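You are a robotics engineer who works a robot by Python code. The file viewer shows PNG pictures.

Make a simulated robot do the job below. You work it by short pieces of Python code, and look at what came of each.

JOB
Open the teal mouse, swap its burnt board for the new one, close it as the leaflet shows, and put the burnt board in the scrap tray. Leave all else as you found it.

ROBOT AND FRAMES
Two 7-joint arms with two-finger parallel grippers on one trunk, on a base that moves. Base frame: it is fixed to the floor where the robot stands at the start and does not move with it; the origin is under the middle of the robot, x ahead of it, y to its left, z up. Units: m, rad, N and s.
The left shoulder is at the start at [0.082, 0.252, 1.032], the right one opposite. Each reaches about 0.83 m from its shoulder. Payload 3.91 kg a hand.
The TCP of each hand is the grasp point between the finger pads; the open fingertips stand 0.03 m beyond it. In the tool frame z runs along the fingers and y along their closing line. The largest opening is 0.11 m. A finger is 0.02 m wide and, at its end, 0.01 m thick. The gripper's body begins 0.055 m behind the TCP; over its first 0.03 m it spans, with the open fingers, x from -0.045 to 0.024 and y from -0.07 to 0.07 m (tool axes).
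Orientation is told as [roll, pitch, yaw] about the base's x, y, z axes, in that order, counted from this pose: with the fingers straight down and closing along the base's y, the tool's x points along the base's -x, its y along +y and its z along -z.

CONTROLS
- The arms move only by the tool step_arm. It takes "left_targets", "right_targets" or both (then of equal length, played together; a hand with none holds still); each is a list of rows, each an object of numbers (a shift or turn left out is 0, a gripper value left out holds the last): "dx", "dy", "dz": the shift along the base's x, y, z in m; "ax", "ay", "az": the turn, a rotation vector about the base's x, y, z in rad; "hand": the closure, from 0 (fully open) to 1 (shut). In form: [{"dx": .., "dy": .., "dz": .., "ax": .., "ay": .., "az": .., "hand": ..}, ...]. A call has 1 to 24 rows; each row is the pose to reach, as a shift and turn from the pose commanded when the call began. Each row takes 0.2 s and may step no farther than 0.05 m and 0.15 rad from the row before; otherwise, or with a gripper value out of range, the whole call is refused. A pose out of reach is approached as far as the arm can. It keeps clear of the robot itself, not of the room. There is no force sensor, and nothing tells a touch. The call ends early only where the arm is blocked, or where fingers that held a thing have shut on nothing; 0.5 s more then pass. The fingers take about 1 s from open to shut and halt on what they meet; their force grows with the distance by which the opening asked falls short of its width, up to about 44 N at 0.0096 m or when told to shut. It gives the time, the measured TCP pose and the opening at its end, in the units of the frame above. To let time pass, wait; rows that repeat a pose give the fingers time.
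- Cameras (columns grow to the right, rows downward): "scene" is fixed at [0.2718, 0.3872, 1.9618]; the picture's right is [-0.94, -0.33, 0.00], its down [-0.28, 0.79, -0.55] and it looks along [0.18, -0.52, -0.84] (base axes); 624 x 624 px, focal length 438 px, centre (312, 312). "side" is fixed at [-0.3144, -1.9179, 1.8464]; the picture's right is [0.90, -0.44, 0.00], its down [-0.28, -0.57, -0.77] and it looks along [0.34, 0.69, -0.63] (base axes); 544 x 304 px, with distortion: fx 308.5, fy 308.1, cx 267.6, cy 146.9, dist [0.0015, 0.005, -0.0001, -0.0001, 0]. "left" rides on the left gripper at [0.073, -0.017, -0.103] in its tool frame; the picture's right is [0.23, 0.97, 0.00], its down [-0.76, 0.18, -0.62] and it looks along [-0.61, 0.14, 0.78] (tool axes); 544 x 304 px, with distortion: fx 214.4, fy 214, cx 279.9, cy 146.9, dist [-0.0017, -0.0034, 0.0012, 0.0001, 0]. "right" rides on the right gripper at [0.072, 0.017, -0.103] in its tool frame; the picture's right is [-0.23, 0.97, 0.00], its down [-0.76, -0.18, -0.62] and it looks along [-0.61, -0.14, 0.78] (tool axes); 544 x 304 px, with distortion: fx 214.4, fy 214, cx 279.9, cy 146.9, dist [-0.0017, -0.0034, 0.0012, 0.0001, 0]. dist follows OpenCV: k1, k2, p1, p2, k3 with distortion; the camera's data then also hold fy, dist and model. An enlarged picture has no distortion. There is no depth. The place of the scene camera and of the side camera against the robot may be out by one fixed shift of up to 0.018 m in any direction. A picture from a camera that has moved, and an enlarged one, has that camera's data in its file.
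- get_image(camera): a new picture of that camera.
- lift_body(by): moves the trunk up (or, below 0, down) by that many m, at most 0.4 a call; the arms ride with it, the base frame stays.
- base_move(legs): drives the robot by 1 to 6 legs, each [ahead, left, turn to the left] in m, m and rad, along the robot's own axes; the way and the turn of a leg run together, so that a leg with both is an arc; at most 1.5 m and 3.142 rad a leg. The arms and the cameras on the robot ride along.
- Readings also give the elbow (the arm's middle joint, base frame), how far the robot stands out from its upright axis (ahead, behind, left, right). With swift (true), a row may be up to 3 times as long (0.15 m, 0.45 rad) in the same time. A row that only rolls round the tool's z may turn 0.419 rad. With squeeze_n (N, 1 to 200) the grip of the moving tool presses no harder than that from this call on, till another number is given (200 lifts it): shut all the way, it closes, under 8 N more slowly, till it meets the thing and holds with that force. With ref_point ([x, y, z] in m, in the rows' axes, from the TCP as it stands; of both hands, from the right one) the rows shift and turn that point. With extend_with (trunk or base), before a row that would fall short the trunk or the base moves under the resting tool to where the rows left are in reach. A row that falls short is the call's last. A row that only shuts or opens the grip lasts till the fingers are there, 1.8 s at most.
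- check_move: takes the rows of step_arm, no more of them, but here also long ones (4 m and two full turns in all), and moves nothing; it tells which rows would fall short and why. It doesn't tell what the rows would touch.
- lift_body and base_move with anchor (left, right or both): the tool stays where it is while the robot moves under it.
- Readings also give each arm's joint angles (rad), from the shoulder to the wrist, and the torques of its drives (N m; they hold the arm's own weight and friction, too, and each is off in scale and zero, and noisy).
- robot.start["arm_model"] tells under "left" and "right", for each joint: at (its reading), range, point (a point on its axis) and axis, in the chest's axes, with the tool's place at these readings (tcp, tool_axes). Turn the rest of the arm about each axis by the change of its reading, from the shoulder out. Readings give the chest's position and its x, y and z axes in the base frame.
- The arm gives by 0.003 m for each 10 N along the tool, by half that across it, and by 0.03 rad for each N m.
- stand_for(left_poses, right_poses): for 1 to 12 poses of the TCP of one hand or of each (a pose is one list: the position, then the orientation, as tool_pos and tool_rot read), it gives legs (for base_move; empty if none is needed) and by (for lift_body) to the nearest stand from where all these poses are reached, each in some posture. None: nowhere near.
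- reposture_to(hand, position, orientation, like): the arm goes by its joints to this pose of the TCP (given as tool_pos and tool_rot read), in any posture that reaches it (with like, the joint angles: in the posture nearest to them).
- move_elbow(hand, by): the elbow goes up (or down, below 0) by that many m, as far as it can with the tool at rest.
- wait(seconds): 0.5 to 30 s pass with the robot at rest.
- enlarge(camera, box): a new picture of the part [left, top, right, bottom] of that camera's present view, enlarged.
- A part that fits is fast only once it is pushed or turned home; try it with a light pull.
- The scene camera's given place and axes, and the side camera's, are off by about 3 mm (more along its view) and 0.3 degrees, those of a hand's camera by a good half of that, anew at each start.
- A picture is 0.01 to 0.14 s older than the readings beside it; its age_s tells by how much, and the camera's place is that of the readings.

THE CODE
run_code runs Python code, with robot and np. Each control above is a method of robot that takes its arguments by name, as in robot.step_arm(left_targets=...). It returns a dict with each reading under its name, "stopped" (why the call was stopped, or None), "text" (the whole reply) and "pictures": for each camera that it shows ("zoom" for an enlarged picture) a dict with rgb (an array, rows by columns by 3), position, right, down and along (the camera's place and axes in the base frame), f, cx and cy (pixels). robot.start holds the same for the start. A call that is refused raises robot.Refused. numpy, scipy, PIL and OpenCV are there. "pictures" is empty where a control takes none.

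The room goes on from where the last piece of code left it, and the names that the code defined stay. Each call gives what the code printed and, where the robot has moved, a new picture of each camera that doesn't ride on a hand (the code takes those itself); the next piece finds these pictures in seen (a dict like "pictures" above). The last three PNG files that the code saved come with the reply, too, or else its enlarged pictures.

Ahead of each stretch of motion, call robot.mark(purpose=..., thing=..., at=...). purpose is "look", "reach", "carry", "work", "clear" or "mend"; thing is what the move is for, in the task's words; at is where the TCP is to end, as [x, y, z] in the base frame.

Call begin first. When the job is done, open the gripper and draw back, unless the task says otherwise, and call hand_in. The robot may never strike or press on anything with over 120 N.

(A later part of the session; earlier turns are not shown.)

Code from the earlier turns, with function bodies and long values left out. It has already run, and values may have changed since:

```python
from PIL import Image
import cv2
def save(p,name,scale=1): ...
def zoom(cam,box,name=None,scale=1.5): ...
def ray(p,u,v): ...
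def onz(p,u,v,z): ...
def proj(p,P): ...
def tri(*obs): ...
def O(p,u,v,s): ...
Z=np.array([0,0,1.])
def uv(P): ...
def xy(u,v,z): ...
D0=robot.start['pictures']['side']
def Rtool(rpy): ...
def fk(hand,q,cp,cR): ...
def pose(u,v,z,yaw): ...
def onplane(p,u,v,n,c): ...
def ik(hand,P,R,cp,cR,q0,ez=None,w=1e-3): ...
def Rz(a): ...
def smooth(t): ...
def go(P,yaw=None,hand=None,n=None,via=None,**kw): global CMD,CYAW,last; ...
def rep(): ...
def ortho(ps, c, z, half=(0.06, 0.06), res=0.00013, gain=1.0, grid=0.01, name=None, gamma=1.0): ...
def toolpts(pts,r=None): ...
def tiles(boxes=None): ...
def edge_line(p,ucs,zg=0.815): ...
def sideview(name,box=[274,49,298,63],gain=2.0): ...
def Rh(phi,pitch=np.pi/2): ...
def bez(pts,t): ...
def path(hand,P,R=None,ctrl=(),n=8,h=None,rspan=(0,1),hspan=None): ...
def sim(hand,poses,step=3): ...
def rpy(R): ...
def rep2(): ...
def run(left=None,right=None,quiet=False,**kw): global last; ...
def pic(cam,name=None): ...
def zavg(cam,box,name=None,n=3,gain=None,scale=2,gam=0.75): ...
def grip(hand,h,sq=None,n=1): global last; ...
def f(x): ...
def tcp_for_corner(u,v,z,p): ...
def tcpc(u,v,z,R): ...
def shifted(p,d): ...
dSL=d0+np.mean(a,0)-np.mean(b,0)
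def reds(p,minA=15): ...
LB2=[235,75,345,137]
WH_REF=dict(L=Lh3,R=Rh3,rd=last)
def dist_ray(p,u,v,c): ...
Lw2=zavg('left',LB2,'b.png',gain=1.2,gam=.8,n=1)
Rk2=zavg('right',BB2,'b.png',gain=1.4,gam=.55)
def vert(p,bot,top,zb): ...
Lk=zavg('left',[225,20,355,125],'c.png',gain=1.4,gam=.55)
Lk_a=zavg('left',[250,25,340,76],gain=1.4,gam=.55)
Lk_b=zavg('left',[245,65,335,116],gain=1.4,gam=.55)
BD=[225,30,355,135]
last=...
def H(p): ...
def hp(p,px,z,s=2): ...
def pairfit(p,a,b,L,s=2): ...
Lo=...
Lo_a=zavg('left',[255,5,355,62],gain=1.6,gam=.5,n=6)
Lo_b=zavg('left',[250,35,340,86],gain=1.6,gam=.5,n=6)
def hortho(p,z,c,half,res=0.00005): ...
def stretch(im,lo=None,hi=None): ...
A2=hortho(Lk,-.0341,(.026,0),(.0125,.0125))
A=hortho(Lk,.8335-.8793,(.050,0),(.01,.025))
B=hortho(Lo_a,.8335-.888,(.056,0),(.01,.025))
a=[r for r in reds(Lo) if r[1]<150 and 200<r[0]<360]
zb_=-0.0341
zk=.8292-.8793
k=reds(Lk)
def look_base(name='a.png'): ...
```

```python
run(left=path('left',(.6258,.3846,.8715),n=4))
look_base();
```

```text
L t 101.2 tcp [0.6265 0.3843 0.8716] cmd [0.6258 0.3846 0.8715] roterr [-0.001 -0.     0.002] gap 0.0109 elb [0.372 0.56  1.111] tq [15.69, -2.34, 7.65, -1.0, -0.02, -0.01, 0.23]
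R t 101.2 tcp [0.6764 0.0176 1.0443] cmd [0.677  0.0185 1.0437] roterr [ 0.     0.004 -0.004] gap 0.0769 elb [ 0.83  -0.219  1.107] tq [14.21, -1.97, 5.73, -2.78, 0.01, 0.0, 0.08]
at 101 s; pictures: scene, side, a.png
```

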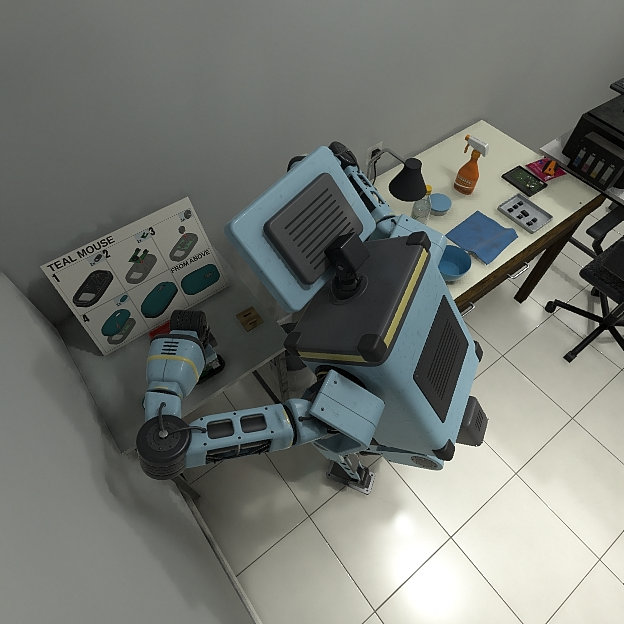

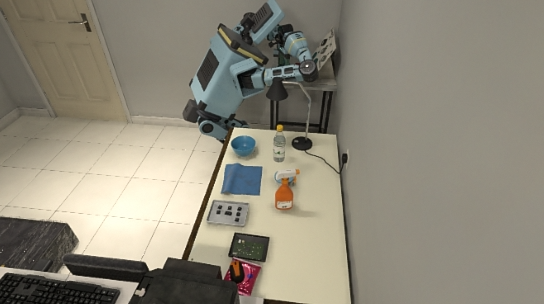

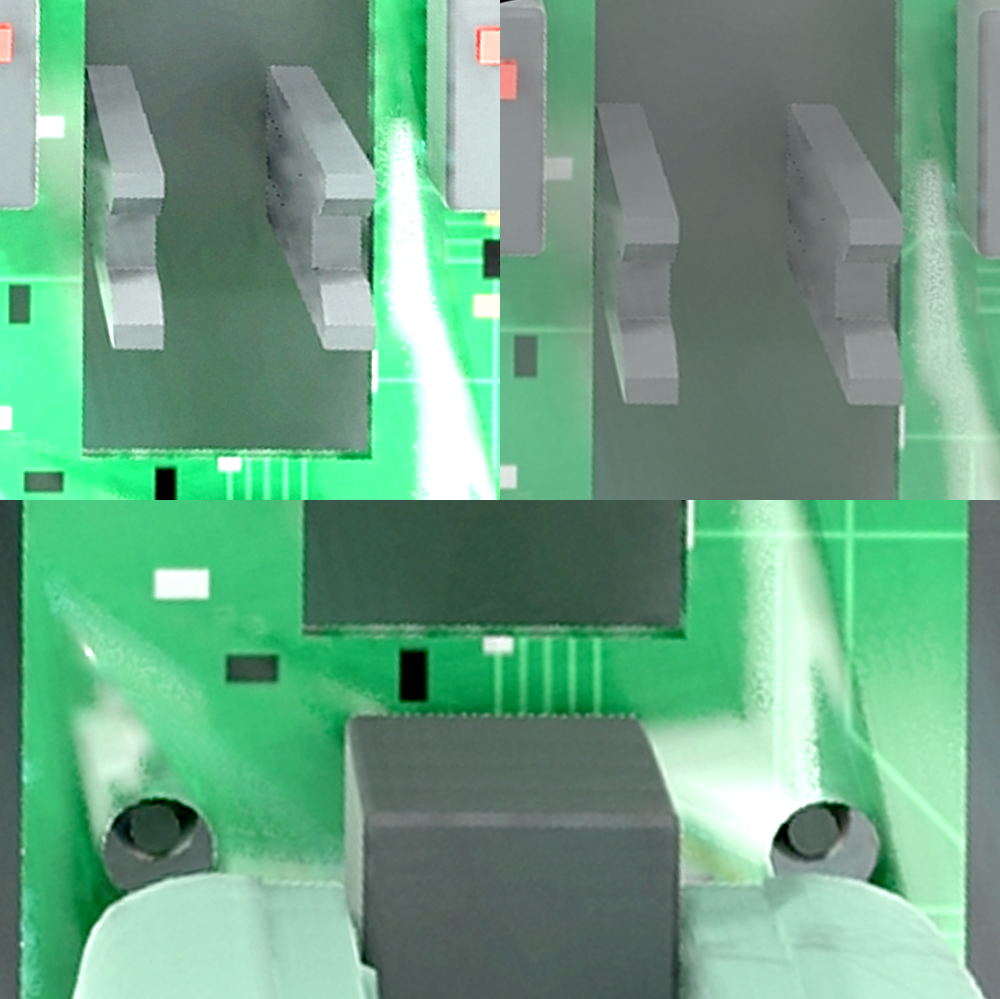

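```python
robot.mark(purpose='work',thing='new board',at=[float(x) for x in xy(.6258,.3844,.863)])
run(left=path('left',(.6258,.3844,.8618),n=6))
look_base();
Lq=zavg('left',BD,'c.png',gain=1.4,gam=.55)
a=[r for r in reds(Lq) if r[1]<120 and 200<r[0]<360]; print(pairfit(Lq,a[0],a[-1],.0266,1))
```

```text
L t 102.7 tcp [0.6254 0.3844 0.865 ] cmd [0.6258 0.3844 0.8618] roterr [ 0.003 -0.003  0.002] gap 0.0109 elb [0.375 0.556 1.107] tq [12.77, -3.09, 5.64, -1.6, -0.08, -0.23, 0.09]
R t 102.7 tcp [0.6761 0.0174 1.0443] cmd [0.677  0.0185 1.0437] roterr [ 0.     0.004 -0.004] gap 0.0769 elb [ 0.83  -0.219  1.107] tq [13.31, -1.13, 6.05, -2.49, -0.1, -0.05, 0.09]
(array([ 42.1911,   0.1888, -26.7828]), -0.0045)
at 103 s; pictures: scene, side, a.png, c.png
```

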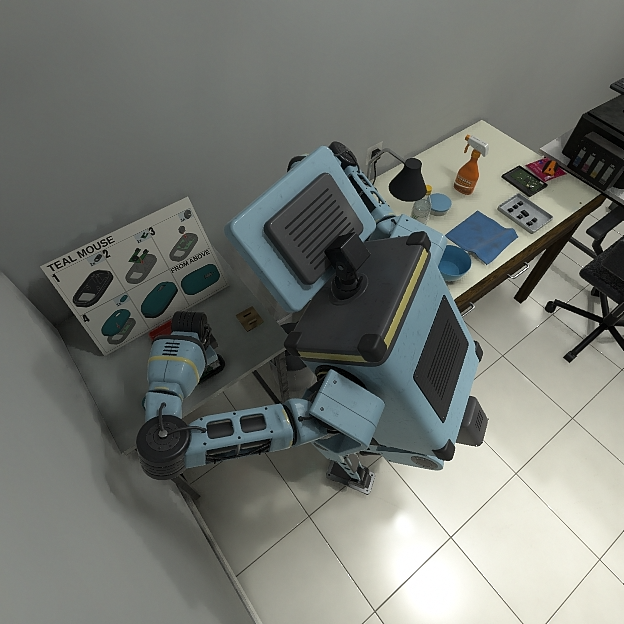

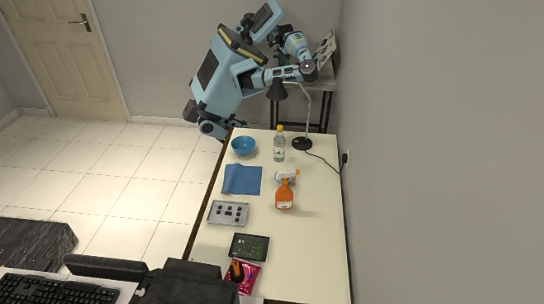

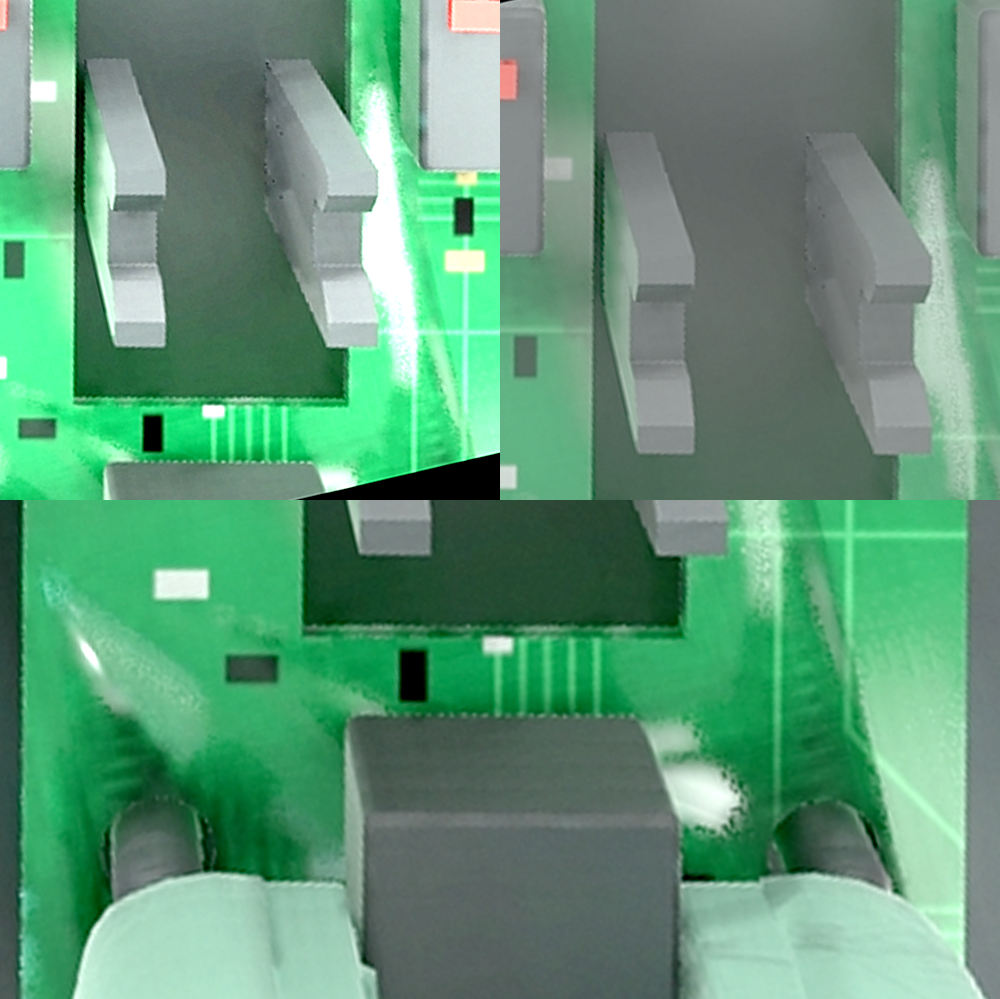

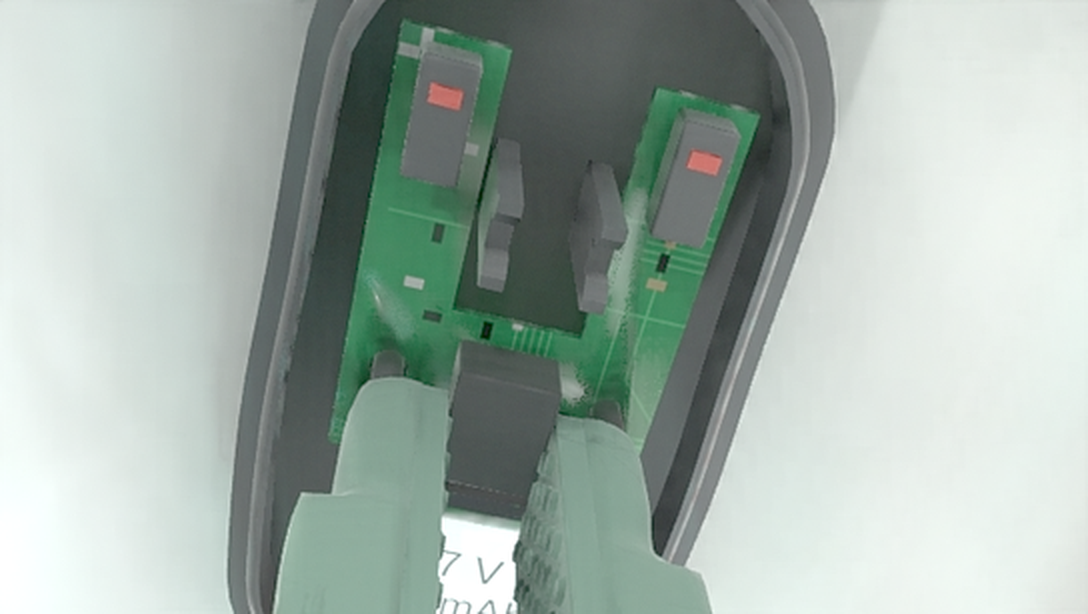

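```python
robot.mark(purpose='clear',thing='new board',at=[float(x) for x in xy(.6262,.388,.884)])
pl=path('left',(.6258,.3844,.8652),n=2); rows=pl[0]+[dict(pl[0][-1],hand=0.83)]
run(left=(rows,pl[1]))
run(left=path('left',(.6266,.3885,.884),ctrl=[(.6258,.3844,.878)],n=4))
Lr=zavg('left',[225,20,355,125],'c.png',gain=1.4,gam=.55)
z=last['left_tool_pos'][2]
A=hortho(Lk,.8292-.8793,(.022,0),(.033,.025),res=.0001); B=hortho(Lr,.8292-z,(.022+(.3916-uv(last['left_tool_pos'])[1]),0),(.033,.025),res=.0001)
Image.fromarray(np.hstack([stretch(A,40,190),stretch(B,40,190)])).save('a.png')
```

```text
L t 103.6 tcp [0.6253 0.384  0.8651] cmd [0.6258 0.3844 0.8652] roterr [-0.001  0.003  0.003] gap 0.0193 elb [0.376 0.556 1.108] tq [15.92, -2.22, 7.61, -0.9, -0.03, -0.03, 0.28]
R t 103.6 tcp [0.6764 0.0176 1.0443] cmd [0.677  0.0185 1.0437] roterr [ 0.     0.004 -0.004] gap 0.0769 elb [ 0.83  -0.219  1.107] tq [13.69, -1.92, 5.88, -2.8, 0.01, 0.11, 0.06]
L t 104.7 tcp [0.6261 0.387  0.8854] cmd [0.6266 0.3885 0.884 ] roterr [-0.001  0.003  0.002] gap 0.0193 elb [0.373 0.558 1.114] tq [16.05, -2.15, 7.74, -1.41, 0.07, 0.04, 0.19]
R t 104.7 tcp [0.6765 0.0176 1.0443] cmd [0.677  0.0185 1.0437] roterr [ 0.     0.004 -0.004] gap 0.0769 elb [ 0.83  -0.219  1.107] tq [13.77, -1.48, 6.24, -2.66, 0.05, -0.02, 0.03]
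at 105 s; pictures: scene, side, c.png, a.png
```

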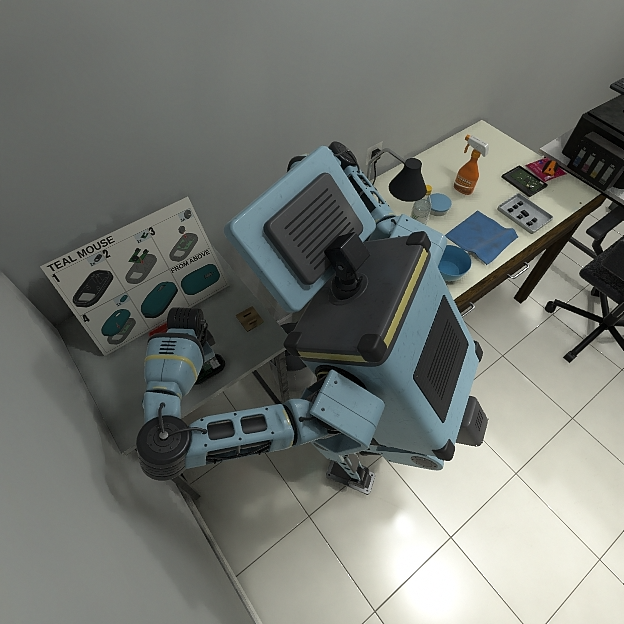

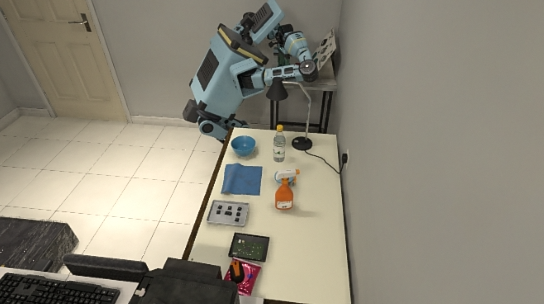

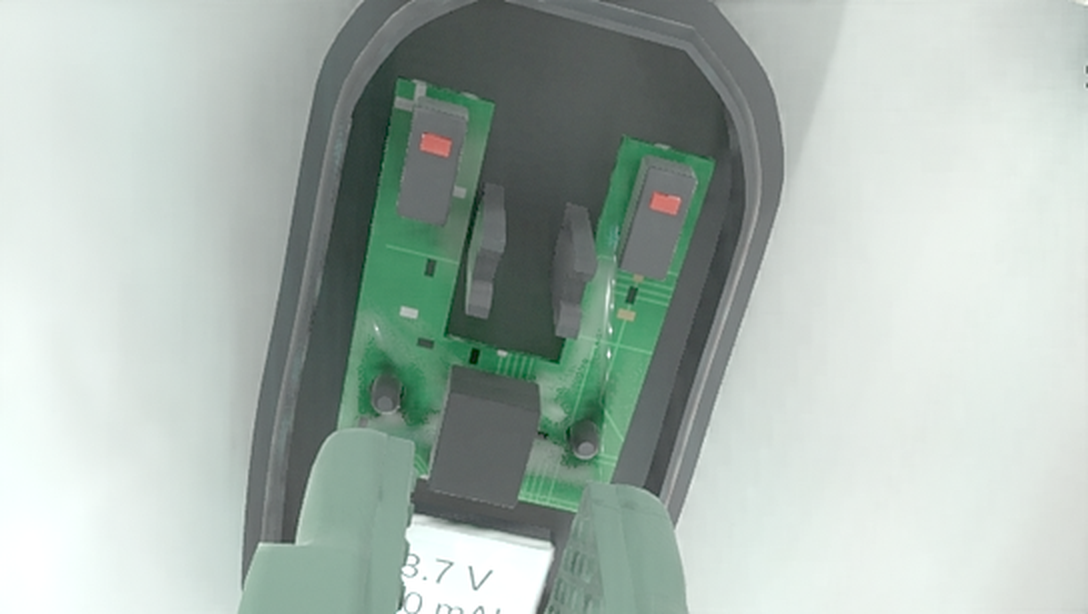

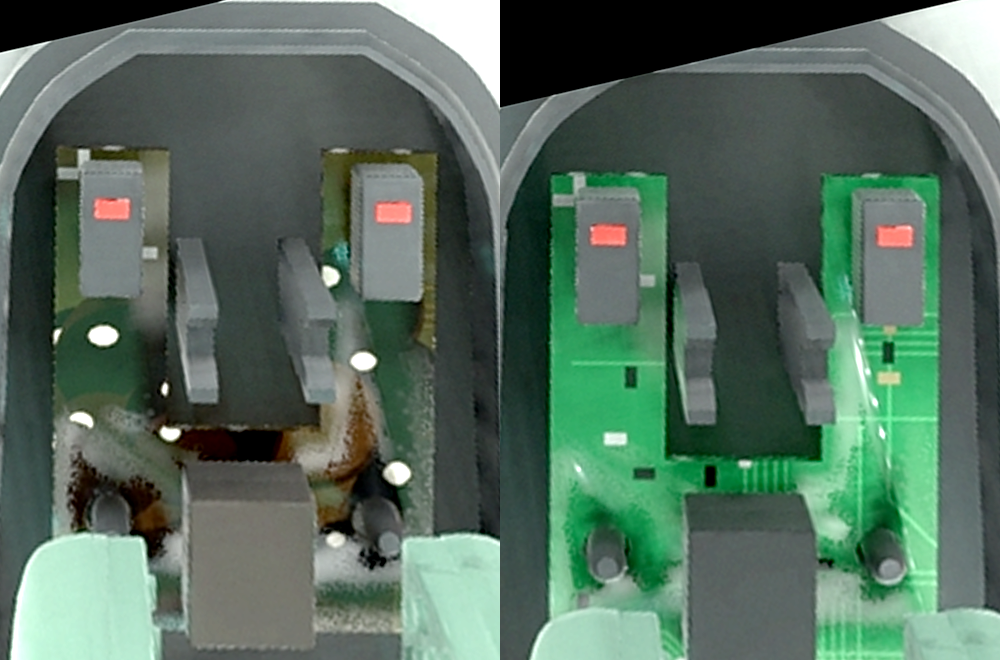

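```python
Lr_b=zavg('left',[250,62,325,104],'c.png',gain=1.6,gam=.5,n=6)
Lr_a=zavg('left',[250,20,340,71],gain=1.4,gam=.55,n=6)
pc=proj(pic('right'),xy(.627,.395,.83))[0]; print(pc)
x0=int(min(544-56,pc[0]-32))
Rr=zavg('right',[x0,int(pc[1]-18),x0+56,int(pc[1]+14)],'a.png',gain=1.6,gam=.5,n=6)
A=hortho(Lk_b,.8292-.8793,(.008,0),(.012,.022),res=.00004); B=hortho(Lr_b,.8292-z+.0015,(.008+.003,0),(.012,.022),res=.00004)
Image.fromarray(np.vstack([stretch(A,40,190),stretch(B,50,200)])).save('b.png')
```

```text
[527.5489  80.3393]
at 105 s; pictures: c.png, a.png, b.png
```

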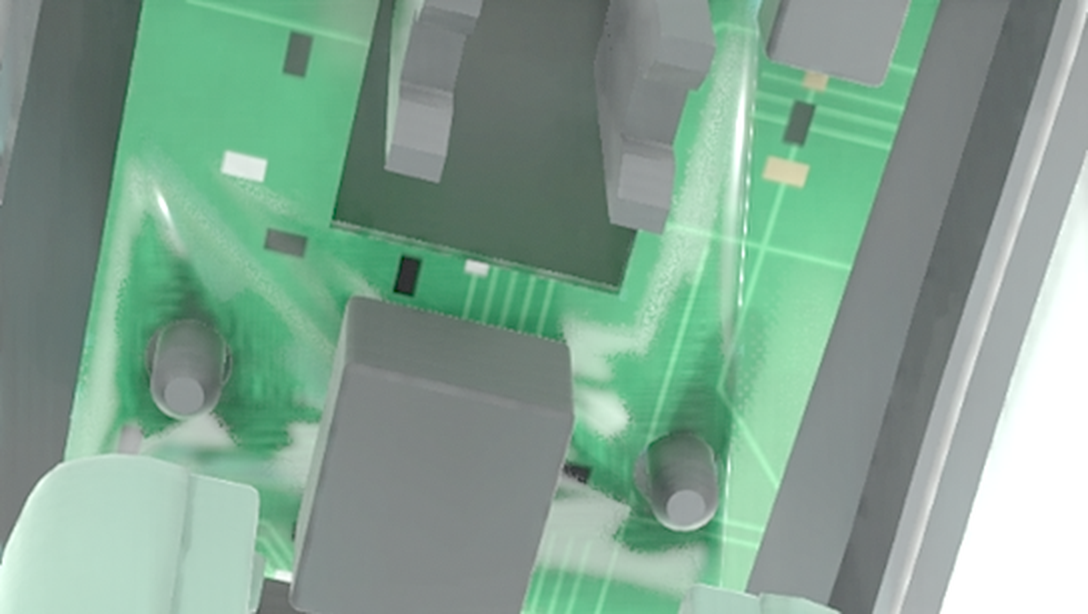

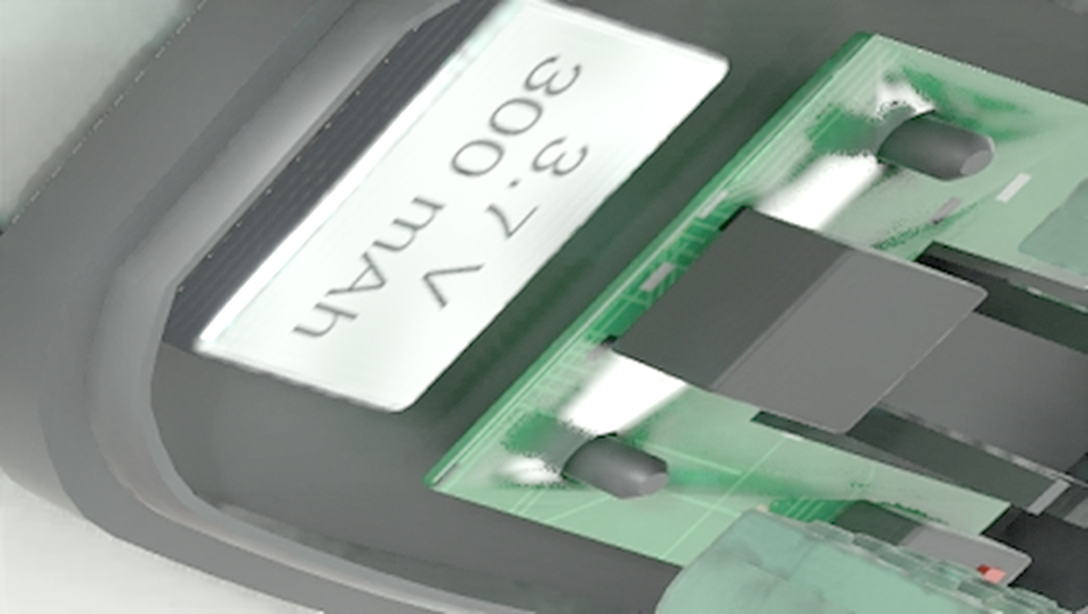

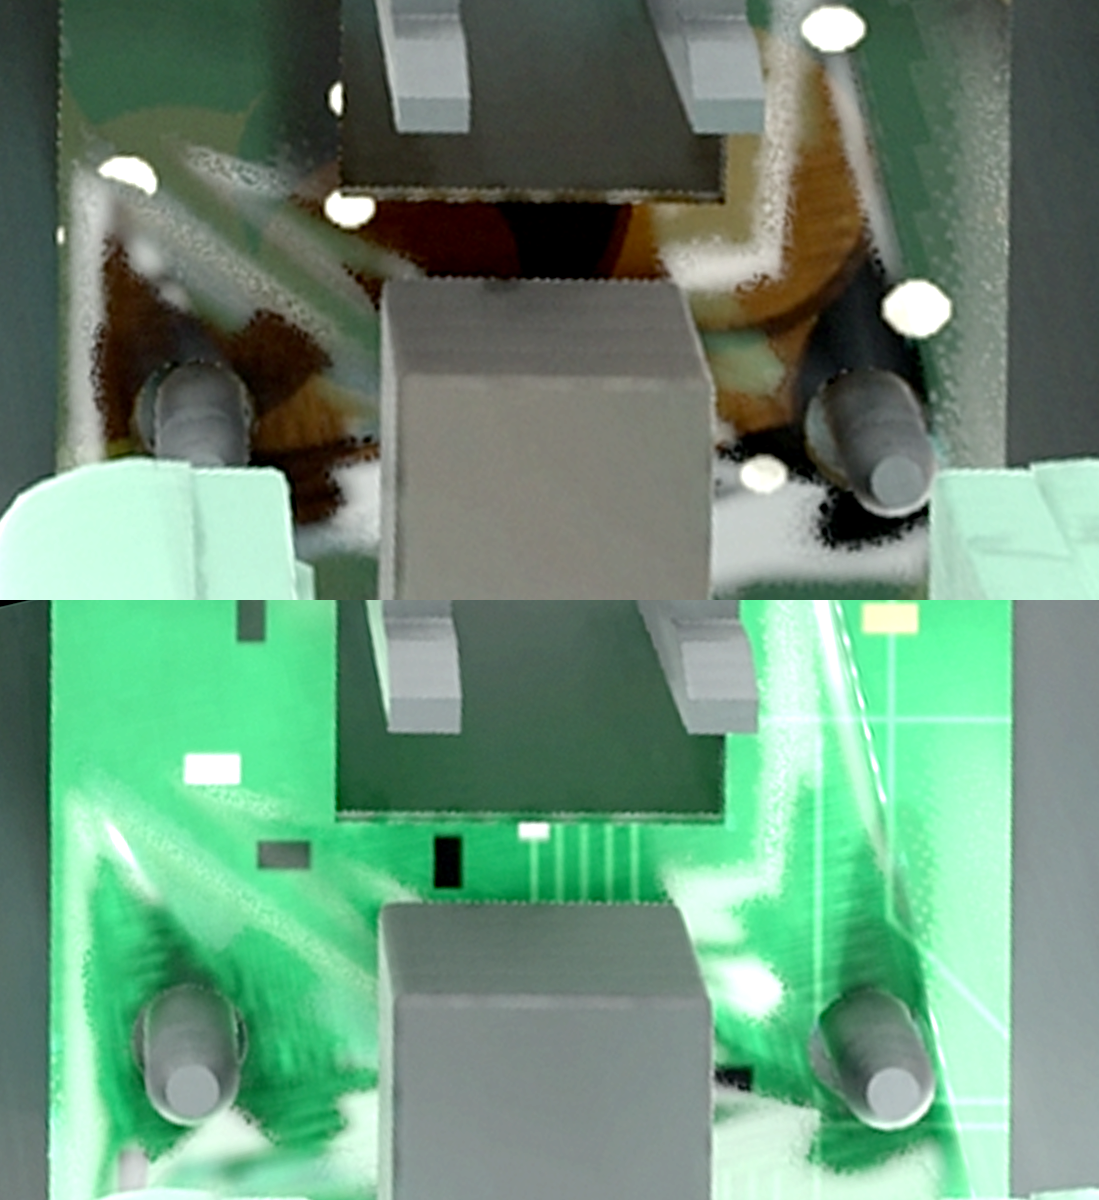

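```python
print('cube',vert(Rr,(745,207),(850,247),.829),vert(Rr,(614,346),(722,391),.829))
for tip in [(977,161),(651,483)]: print('tip',uv(onz(Rr,tip[0]/2,tip[1]/2,.8343)))
print('rear corners',uv(onz(Rr,877/2,36/2,.829)),uv(onz(Rr,440/2,489/2,.829)),'peg rear foot',uv(onz(Rr,886/2,134/2,.829)),uv(onz(Rr,573/2,454/2,.829)))
print('OLD tips',uv(onz(Rk2,295/2,308/2,.8343)),uv(onz(Rk2,657/2,225/2,.8343)),'rear',uv(onz(Rk2,247/2,482/2,.829)),uv(onz(Rk2,760/2,377/2,.829)),'foot',uv(onz(Rk2,316/2,376/2,.829)),uv(onz(Rk2,667/2,296/2,.829)))
for nm,l,r_ in [('pegL',(184,393),(977,161)),('pegR',(685,507),(651,483)),('cube fl',(335,362),(987,290)),('cube fr',(573,414),(847,432)),('white',(244,166),(1015,187)),('dark',(286,242),(946,211)),('slotR',(621,294),(751,419))]:
    X,e=tri(O(Lr_b,*l,2),O(Rr,*r_,2)); print(nm,uv(X),round(e[0],4))
```

```text
cube (array([0.6182, 0.3838, 0.829 ]), array([0.6182, 0.3838, 0.838 ])) (array([0.6298, 0.3843, 0.829 ]), array([0.6297, 0.3843, 0.8387]))
tip [0.6106 0.3915 0.8343]
tip [0.6376 0.3915 0.8343]
rear corners [0.6052 0.3811 0.829 ] [0.643  0.3816 0.829 ] peg rear foot [0.6109 0.3891 0.829 ] [0.6378 0.3895 0.829 ]
OLD tips [0.6145 0.3945 0.8343] [0.6418 0.3946 0.8343] rear [0.6084 0.3839 0.829 ] [0.6471 0.3835 0.829 ] foot [0.6144 0.3921 0.829 ] [0.6415 0.3923 0.829 ]
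pegL [0.6118 0.3928 0.8333] 0.0011
pegR [0.6388 0.3927 0.8336] 0.0011
cube fl [0.619  0.398  0.8377] 0.0009
cube fr [0.631  0.3982 0.838 ] 0.0011
white [0.6127 0.4035 0.8287] 0.0011
dark [0.6155 0.4001 0.8287] 0.0011
slotR [0.633  0.4014 0.8288] 0.0012
at 105 s; pictures: none, as the robot has not moved
```

```python
pc=proj(pic('left'),xy(.689,.4565,.8313))[0]; print(pc)
y0=int(max(0,pc[1]-30)); Lw3=zavg('left',[int(pc[0]-55),y0,int(pc[0]+55),y0+62],'a.png',gain=1.2,gam=.75)
print(proj(Lw3,np.array([xy(.689-.0122,.4565,.8313),xy(.689+.0122,.4565,.8313)]))*2)
```

```text
[399.2592  20.964 ]
[[373.7578 161.2817]
 [709.0506 259.478 ]]
at 105 s; pictures: a.png
```

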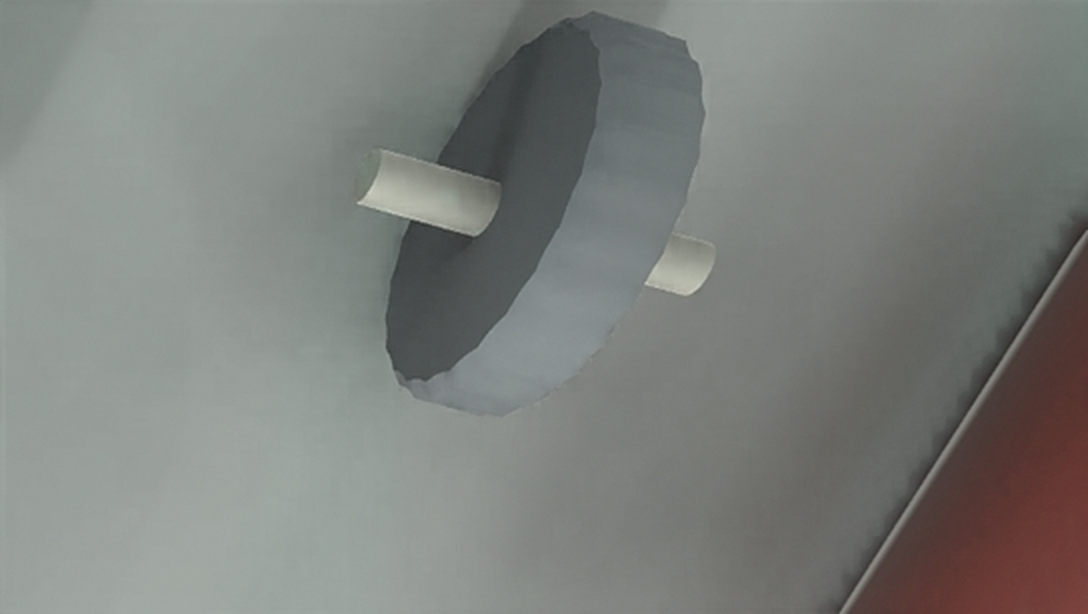

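```python
robot.mark(purpose='reach',thing='wheel of the teal mouse',at=[float(x) for x in xy(.688,.455,.8655)])
run(left=path('left',(.688,.455,.8658),ctrl=[(.635,.40,.897),(.688,.455,.90),(.688,.455,.888),(.688,.455,.875)],n=12))
Lw4=zavg('left',LB2,'c.png',gain=1.2,gam=.8)
Image.fromarray(np.hstack([WH_REF['L']['rgb'][50:270,150:330],Lw2['rgb'][50:270,150:330],Lw4['rgb'][50:270,150:330]])).resize((1350,550),Image.LANCZOS).save('a.png')
```

```text
L t 107.2 tcp [0.6876 0.4549 0.8656] cmd [0.688  0.455  0.8658] roterr [-0.001  0.003  0.003] gap 0.0193 elb [0.395 0.55  1.099] tq [18.38, -2.39, 8.02, -1.18, -0.04, -0.05, 0.25]
R t 107.2 tcp [0.6765 0.0176 1.0443] cmd [0.677  0.0185 1.0437] roterr [ 0.     0.004 -0.004] gap 0.0769 elb [ 0.83  -0.217  1.108] tq [13.32, -0.42, 5.73, -2.5, 0.04, 0.03, 0.02]
at 107 s; pictures: scene, side, c.png, a.png
```

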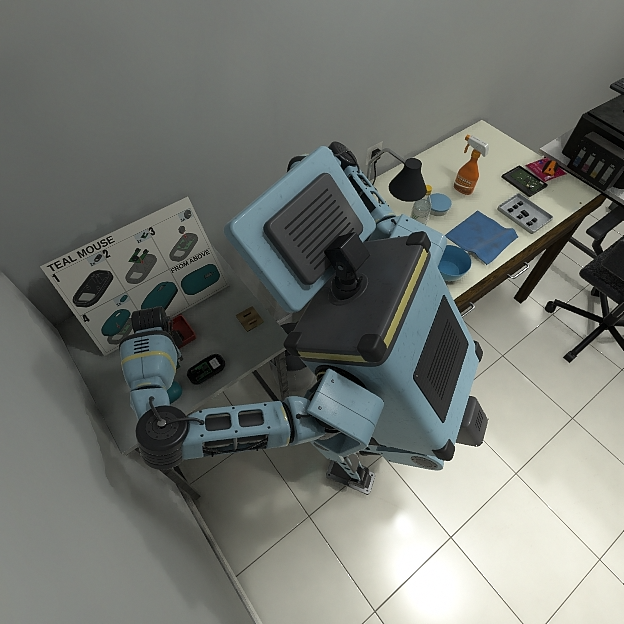

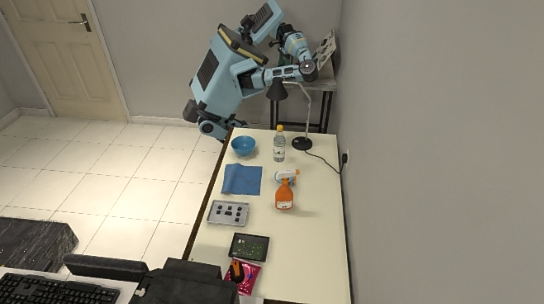

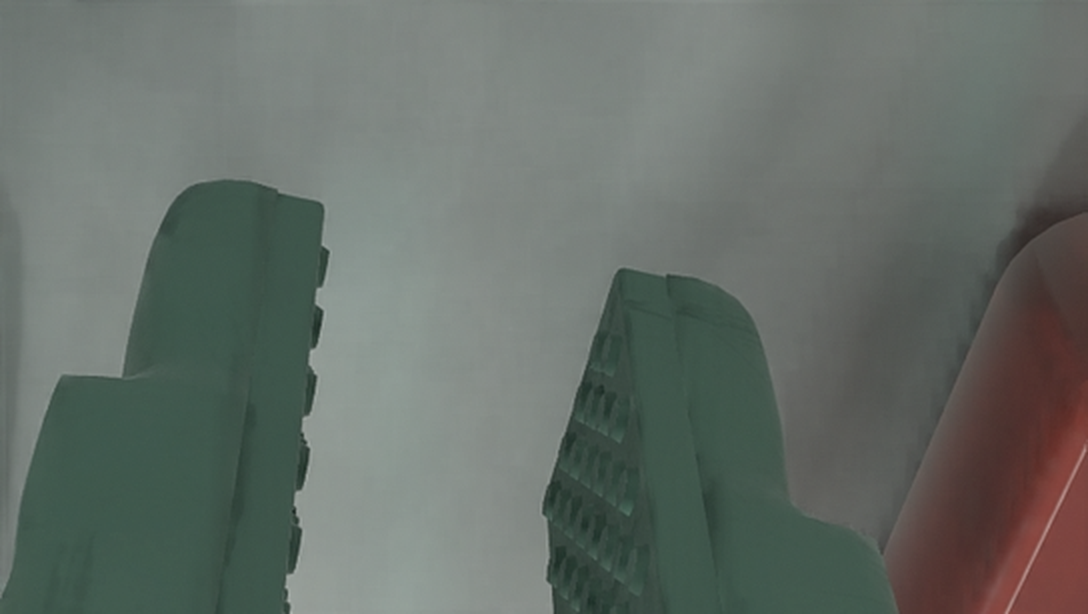

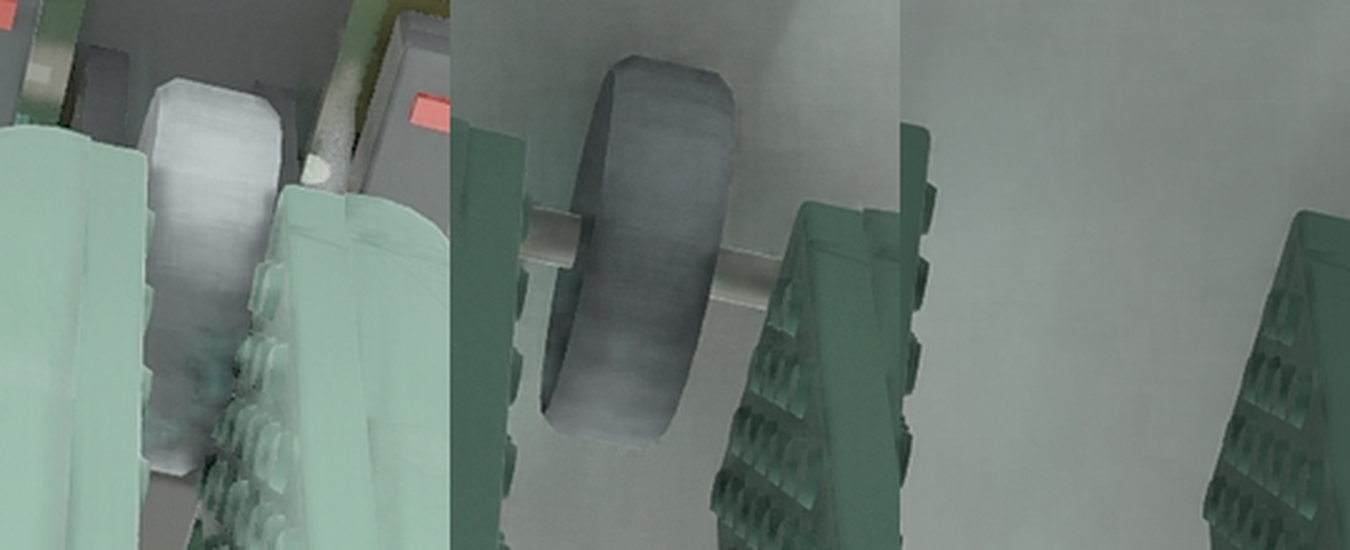

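```python
p=pic('left'); p['rgb']=np.clip(255*(p['rgb']/255*1.3)**.7,0,255).astype(np.uint8); save(p,'a.png',2)
Sx=zavg('scene',[110,280,290,460],'b.png',scale=1.6,gain=1.3,gam=.7,n=1)
p=pic('right','c.png')
```

```text
at 107 s; pictures: a.png, b.png, c.png
```

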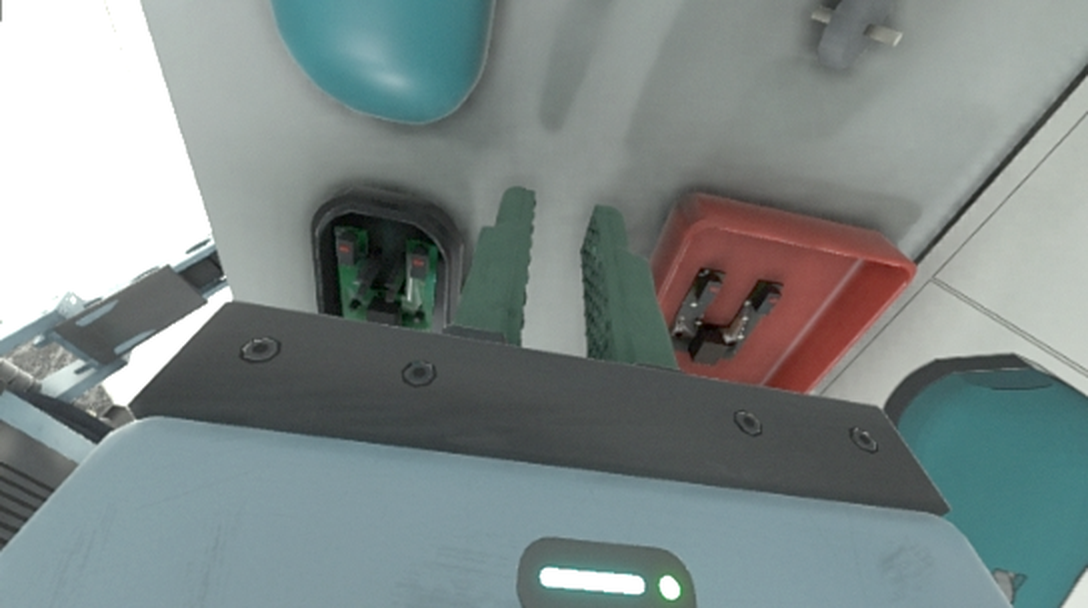

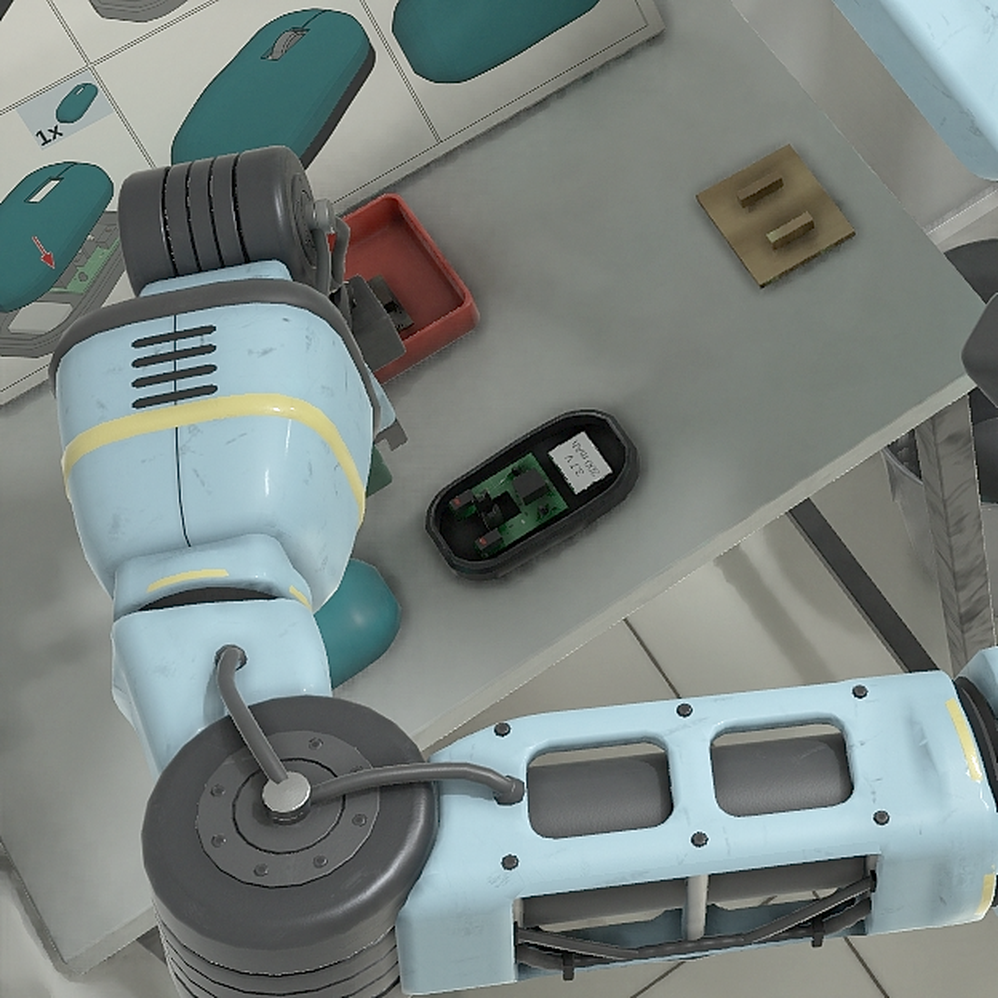

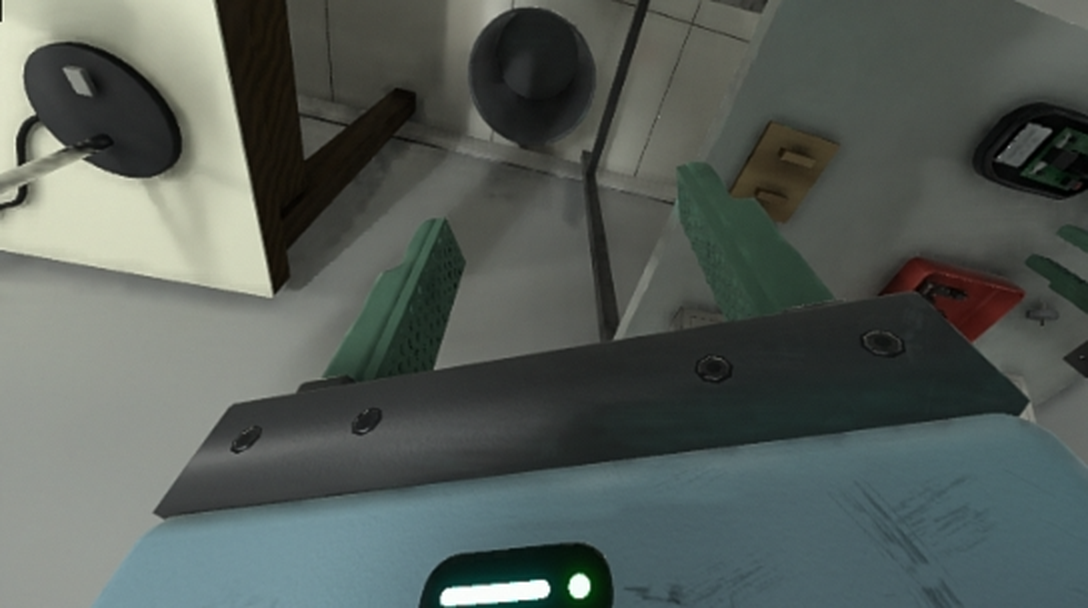

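```python
Wl=zavg('left',[385,0,475,51],'a.png',gain=1.3,gam=.7,n=4)
Wr=zavg('right',[500,145,544,170],'b.png',gain=1.3,gam=.7,n=6)
pc=proj(shifted(D0,dSL),xy(.765,.535,.83))[0]
Ws=zavg('side',[int(pc[0]-14),int(pc[1]-8),int(pc[0]+14),int(pc[1]+8)],'c.png',gain=1.3,gam=.7,n=4)
```

```text
at 107 s; pictures: a.png, b.png, c.png
```

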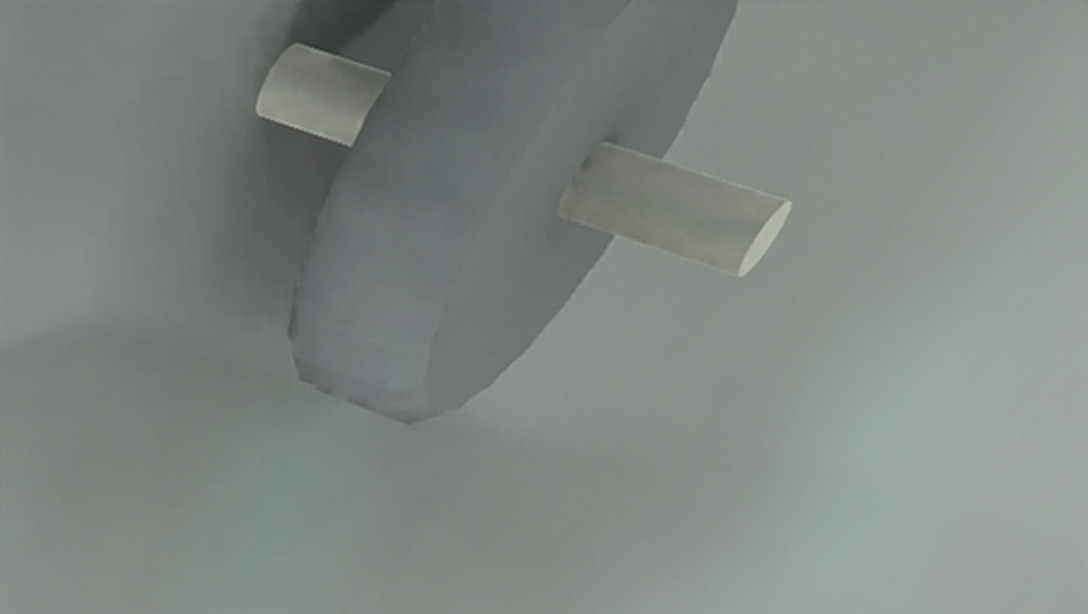

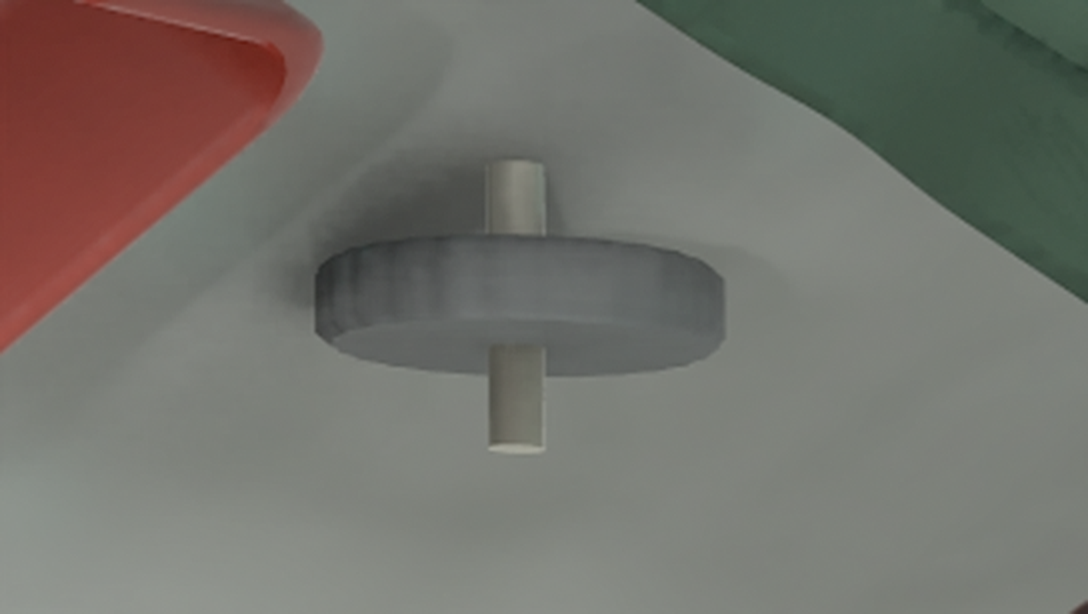

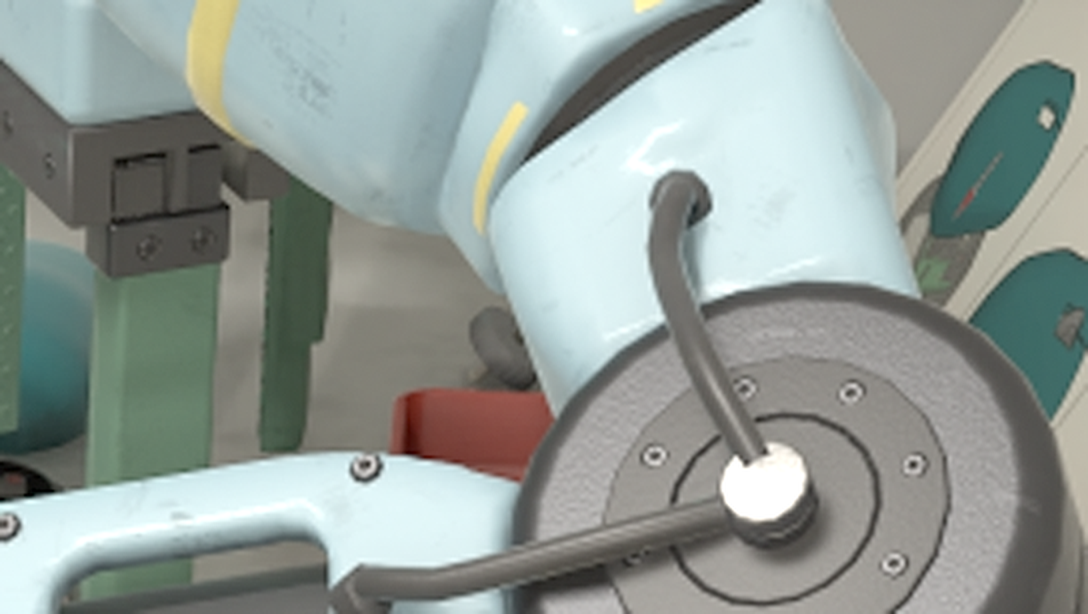

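```python
A,e=tri(O(Wl,282,80,2),O(Wr,515,165,2));print(uv(A),e)
B,e=tri(O(Wl,765,238,2),O(Wr,517,449,2));print(uv(B),e)
ax=uv(B-A); print(np.linalg.norm(ax),np.degrees(np.arctan2(ax[1],ax[0])),np.degrees(np.arcsin(ax[2]/np.linalg.norm(ax))))
A2=onz(Wl,282/2,80/2,.8205); B2=onz(Wl,765/2,238/2,.8205+.0244*np.sin(np.radians(47))); print(uv(A2),uv(B2),np.linalg.norm(A2-B2))
```

```text
[0.7459 0.5326 0.8204] [0.00034840753628418423, 0.0003484075362844033]
[0.7619 0.5318 0.8383] [0.00018699583597722017, 0.0001869958359771931]
0.023992205613287507 -2.871767042112792 48.14274349526473
[0.7463 0.5326 0.8205] [0.7621 0.5318 0.8383] 0.023864323861586115
at 107 s; pictures: none, as the robot has not moved
```

```python
WC=(A2+B2)/2; aw=(B2-A2)/np.linalg.norm(B2-A2)
def Rwheel(aw):
    x=np.cross(Z,aw); x/=np.linalg.norm(x); return np.c_[x,aw,np.cross(x,aw)]
RT=Rwheel(aw); print([uv(RT[:,i]) for i in range(3)])
def wheel_tcp(back,WC=WC,RT=RT): return WC-RT@np.array([0.0015,0.0,0.0355+back])
PW=wheel_tcp(0.018); print(uv(PW))
pl=path('left',tuple(uv(PW)),RT,ctrl=[(.688,.455,.905),(.69,.50,.915),tuple(uv(wheel_tcp(.045))),tuple(uv(wheel_tcp(.028)))],n=18,h=0.885,rspan=(.1,.8))
sim('left',pl[1],2)
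for p,R in pl[1][1::2]: print('tip',uv(p+R@[0,-.016,.03]).round(3),'body',uv(p+R@[0,-.054,-.055]).round(3))
print(robot.check_move(left_targets=pl[0])['text'])
```

```text
[array([ 0.0505,  0.9987, -0.    ]), array([ 0.6631, -0.0335,  0.7478]), array([ 0.7468, -0.0378, -0.664 ])]
[0.7142 0.5327 0.8649]
left 1 [0.688  0.4555 0.8722] 0.0 elb [0.396 0.549 1.101] wr [0.688 0.455 1.062] low [0.628 0.466 0.842] [ 2.47  0.74 -1.9   1.69 -1.36  1.42  1.98]
left 3 [0.6883 0.4611 0.8857] 0.0 elb [0.382 0.554 1.104] wr [0.675 0.461 1.075] low [0.631 0.471 0.852] [ 2.49  0.78 -1.89  1.72 -1.38  1.39  1.97]
left 5 [0.6895 0.4762 0.8963] 0.0 elb [0.353 0.565 1.1  ] wr [0.648 0.477 1.082] low [0.638 0.487 0.854] [ 2.5   0.88 -1.87  1.79 -1.45  1.29  1.95]
left 7 [0.6921 0.4978 0.8969] 0.0 elb [0.317 0.575 1.086] wr [0.616 0.501 1.071] low [0.649 0.509 0.845] [ 2.47  1.   -1.85  1.85 -1.55  1.12  1.92]
left 9 [0.6968 0.5173 0.8886] 0.0 elb [0.286 0.581 1.067] wr [0.588 0.522 1.044] low [0.665 0.528 0.83 ] [ 2.42  1.1  -1.85  1.9  -1.66  0.9   1.89]
left 11 [0.703  0.5286 0.8779] 0.0 elb [0.269 0.583 1.053] wr [0.572 0.535 1.015] low [0.681 0.54  0.815] [ 2.35  1.16 -1.85  1.91 -1.76  0.7   1.89]
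left 13 [0.7089 0.5324 0.8701] 0.0 elb [0.266 0.583 1.045] wr [0.567 0.539 0.996] low [0.692 0.543 0.805] [ 2.31  1.17 -1.85  1.91 -1.82  0.59  1.91]
left 15 [0.7128 0.5328 0.8661] 0.0 elb [0.27  0.583 1.044] wr [0.571 0.54  0.992] low [0.695 0.524 0.801] [ 2.3   1.16 -1.85  1.89 -1.83  0.58  1.92]
left 17 [0.7142 0.5327 0.8649] 0.0 elb [0.271 0.583 1.044] wr [0.572 0.54  0.991] low [0.696 0.524 0.8  ] [ 2.29  1.15 -1.85  1.89 -1.83  0.58  1.92]
tip [0.672 0.456 0.842] body [0.634 0.456 0.927]
tip [0.674 0.461 0.855] body [0.631 0.461 0.937]
tip [0.68  0.476 0.864] body [0.625 0.477 0.938]
tip [0.69  0.498 0.863] body [0.621 0.5   0.926]
tip [0.701 0.517 0.855] body [0.621 0.52  0.903]
tip [0.712 0.528 0.845] body [0.626 0.532 0.88 ]
tip [0.721 0.532 0.838] body [0.632 0.536 0.866]
tip [0.725 0.532 0.834] body [0.636 0.537 0.862]
tip [0.726 0.532 0.833] body [0.637 0.537 0.861]
every row is in reach
at 107 s; pictures: scene, side
```

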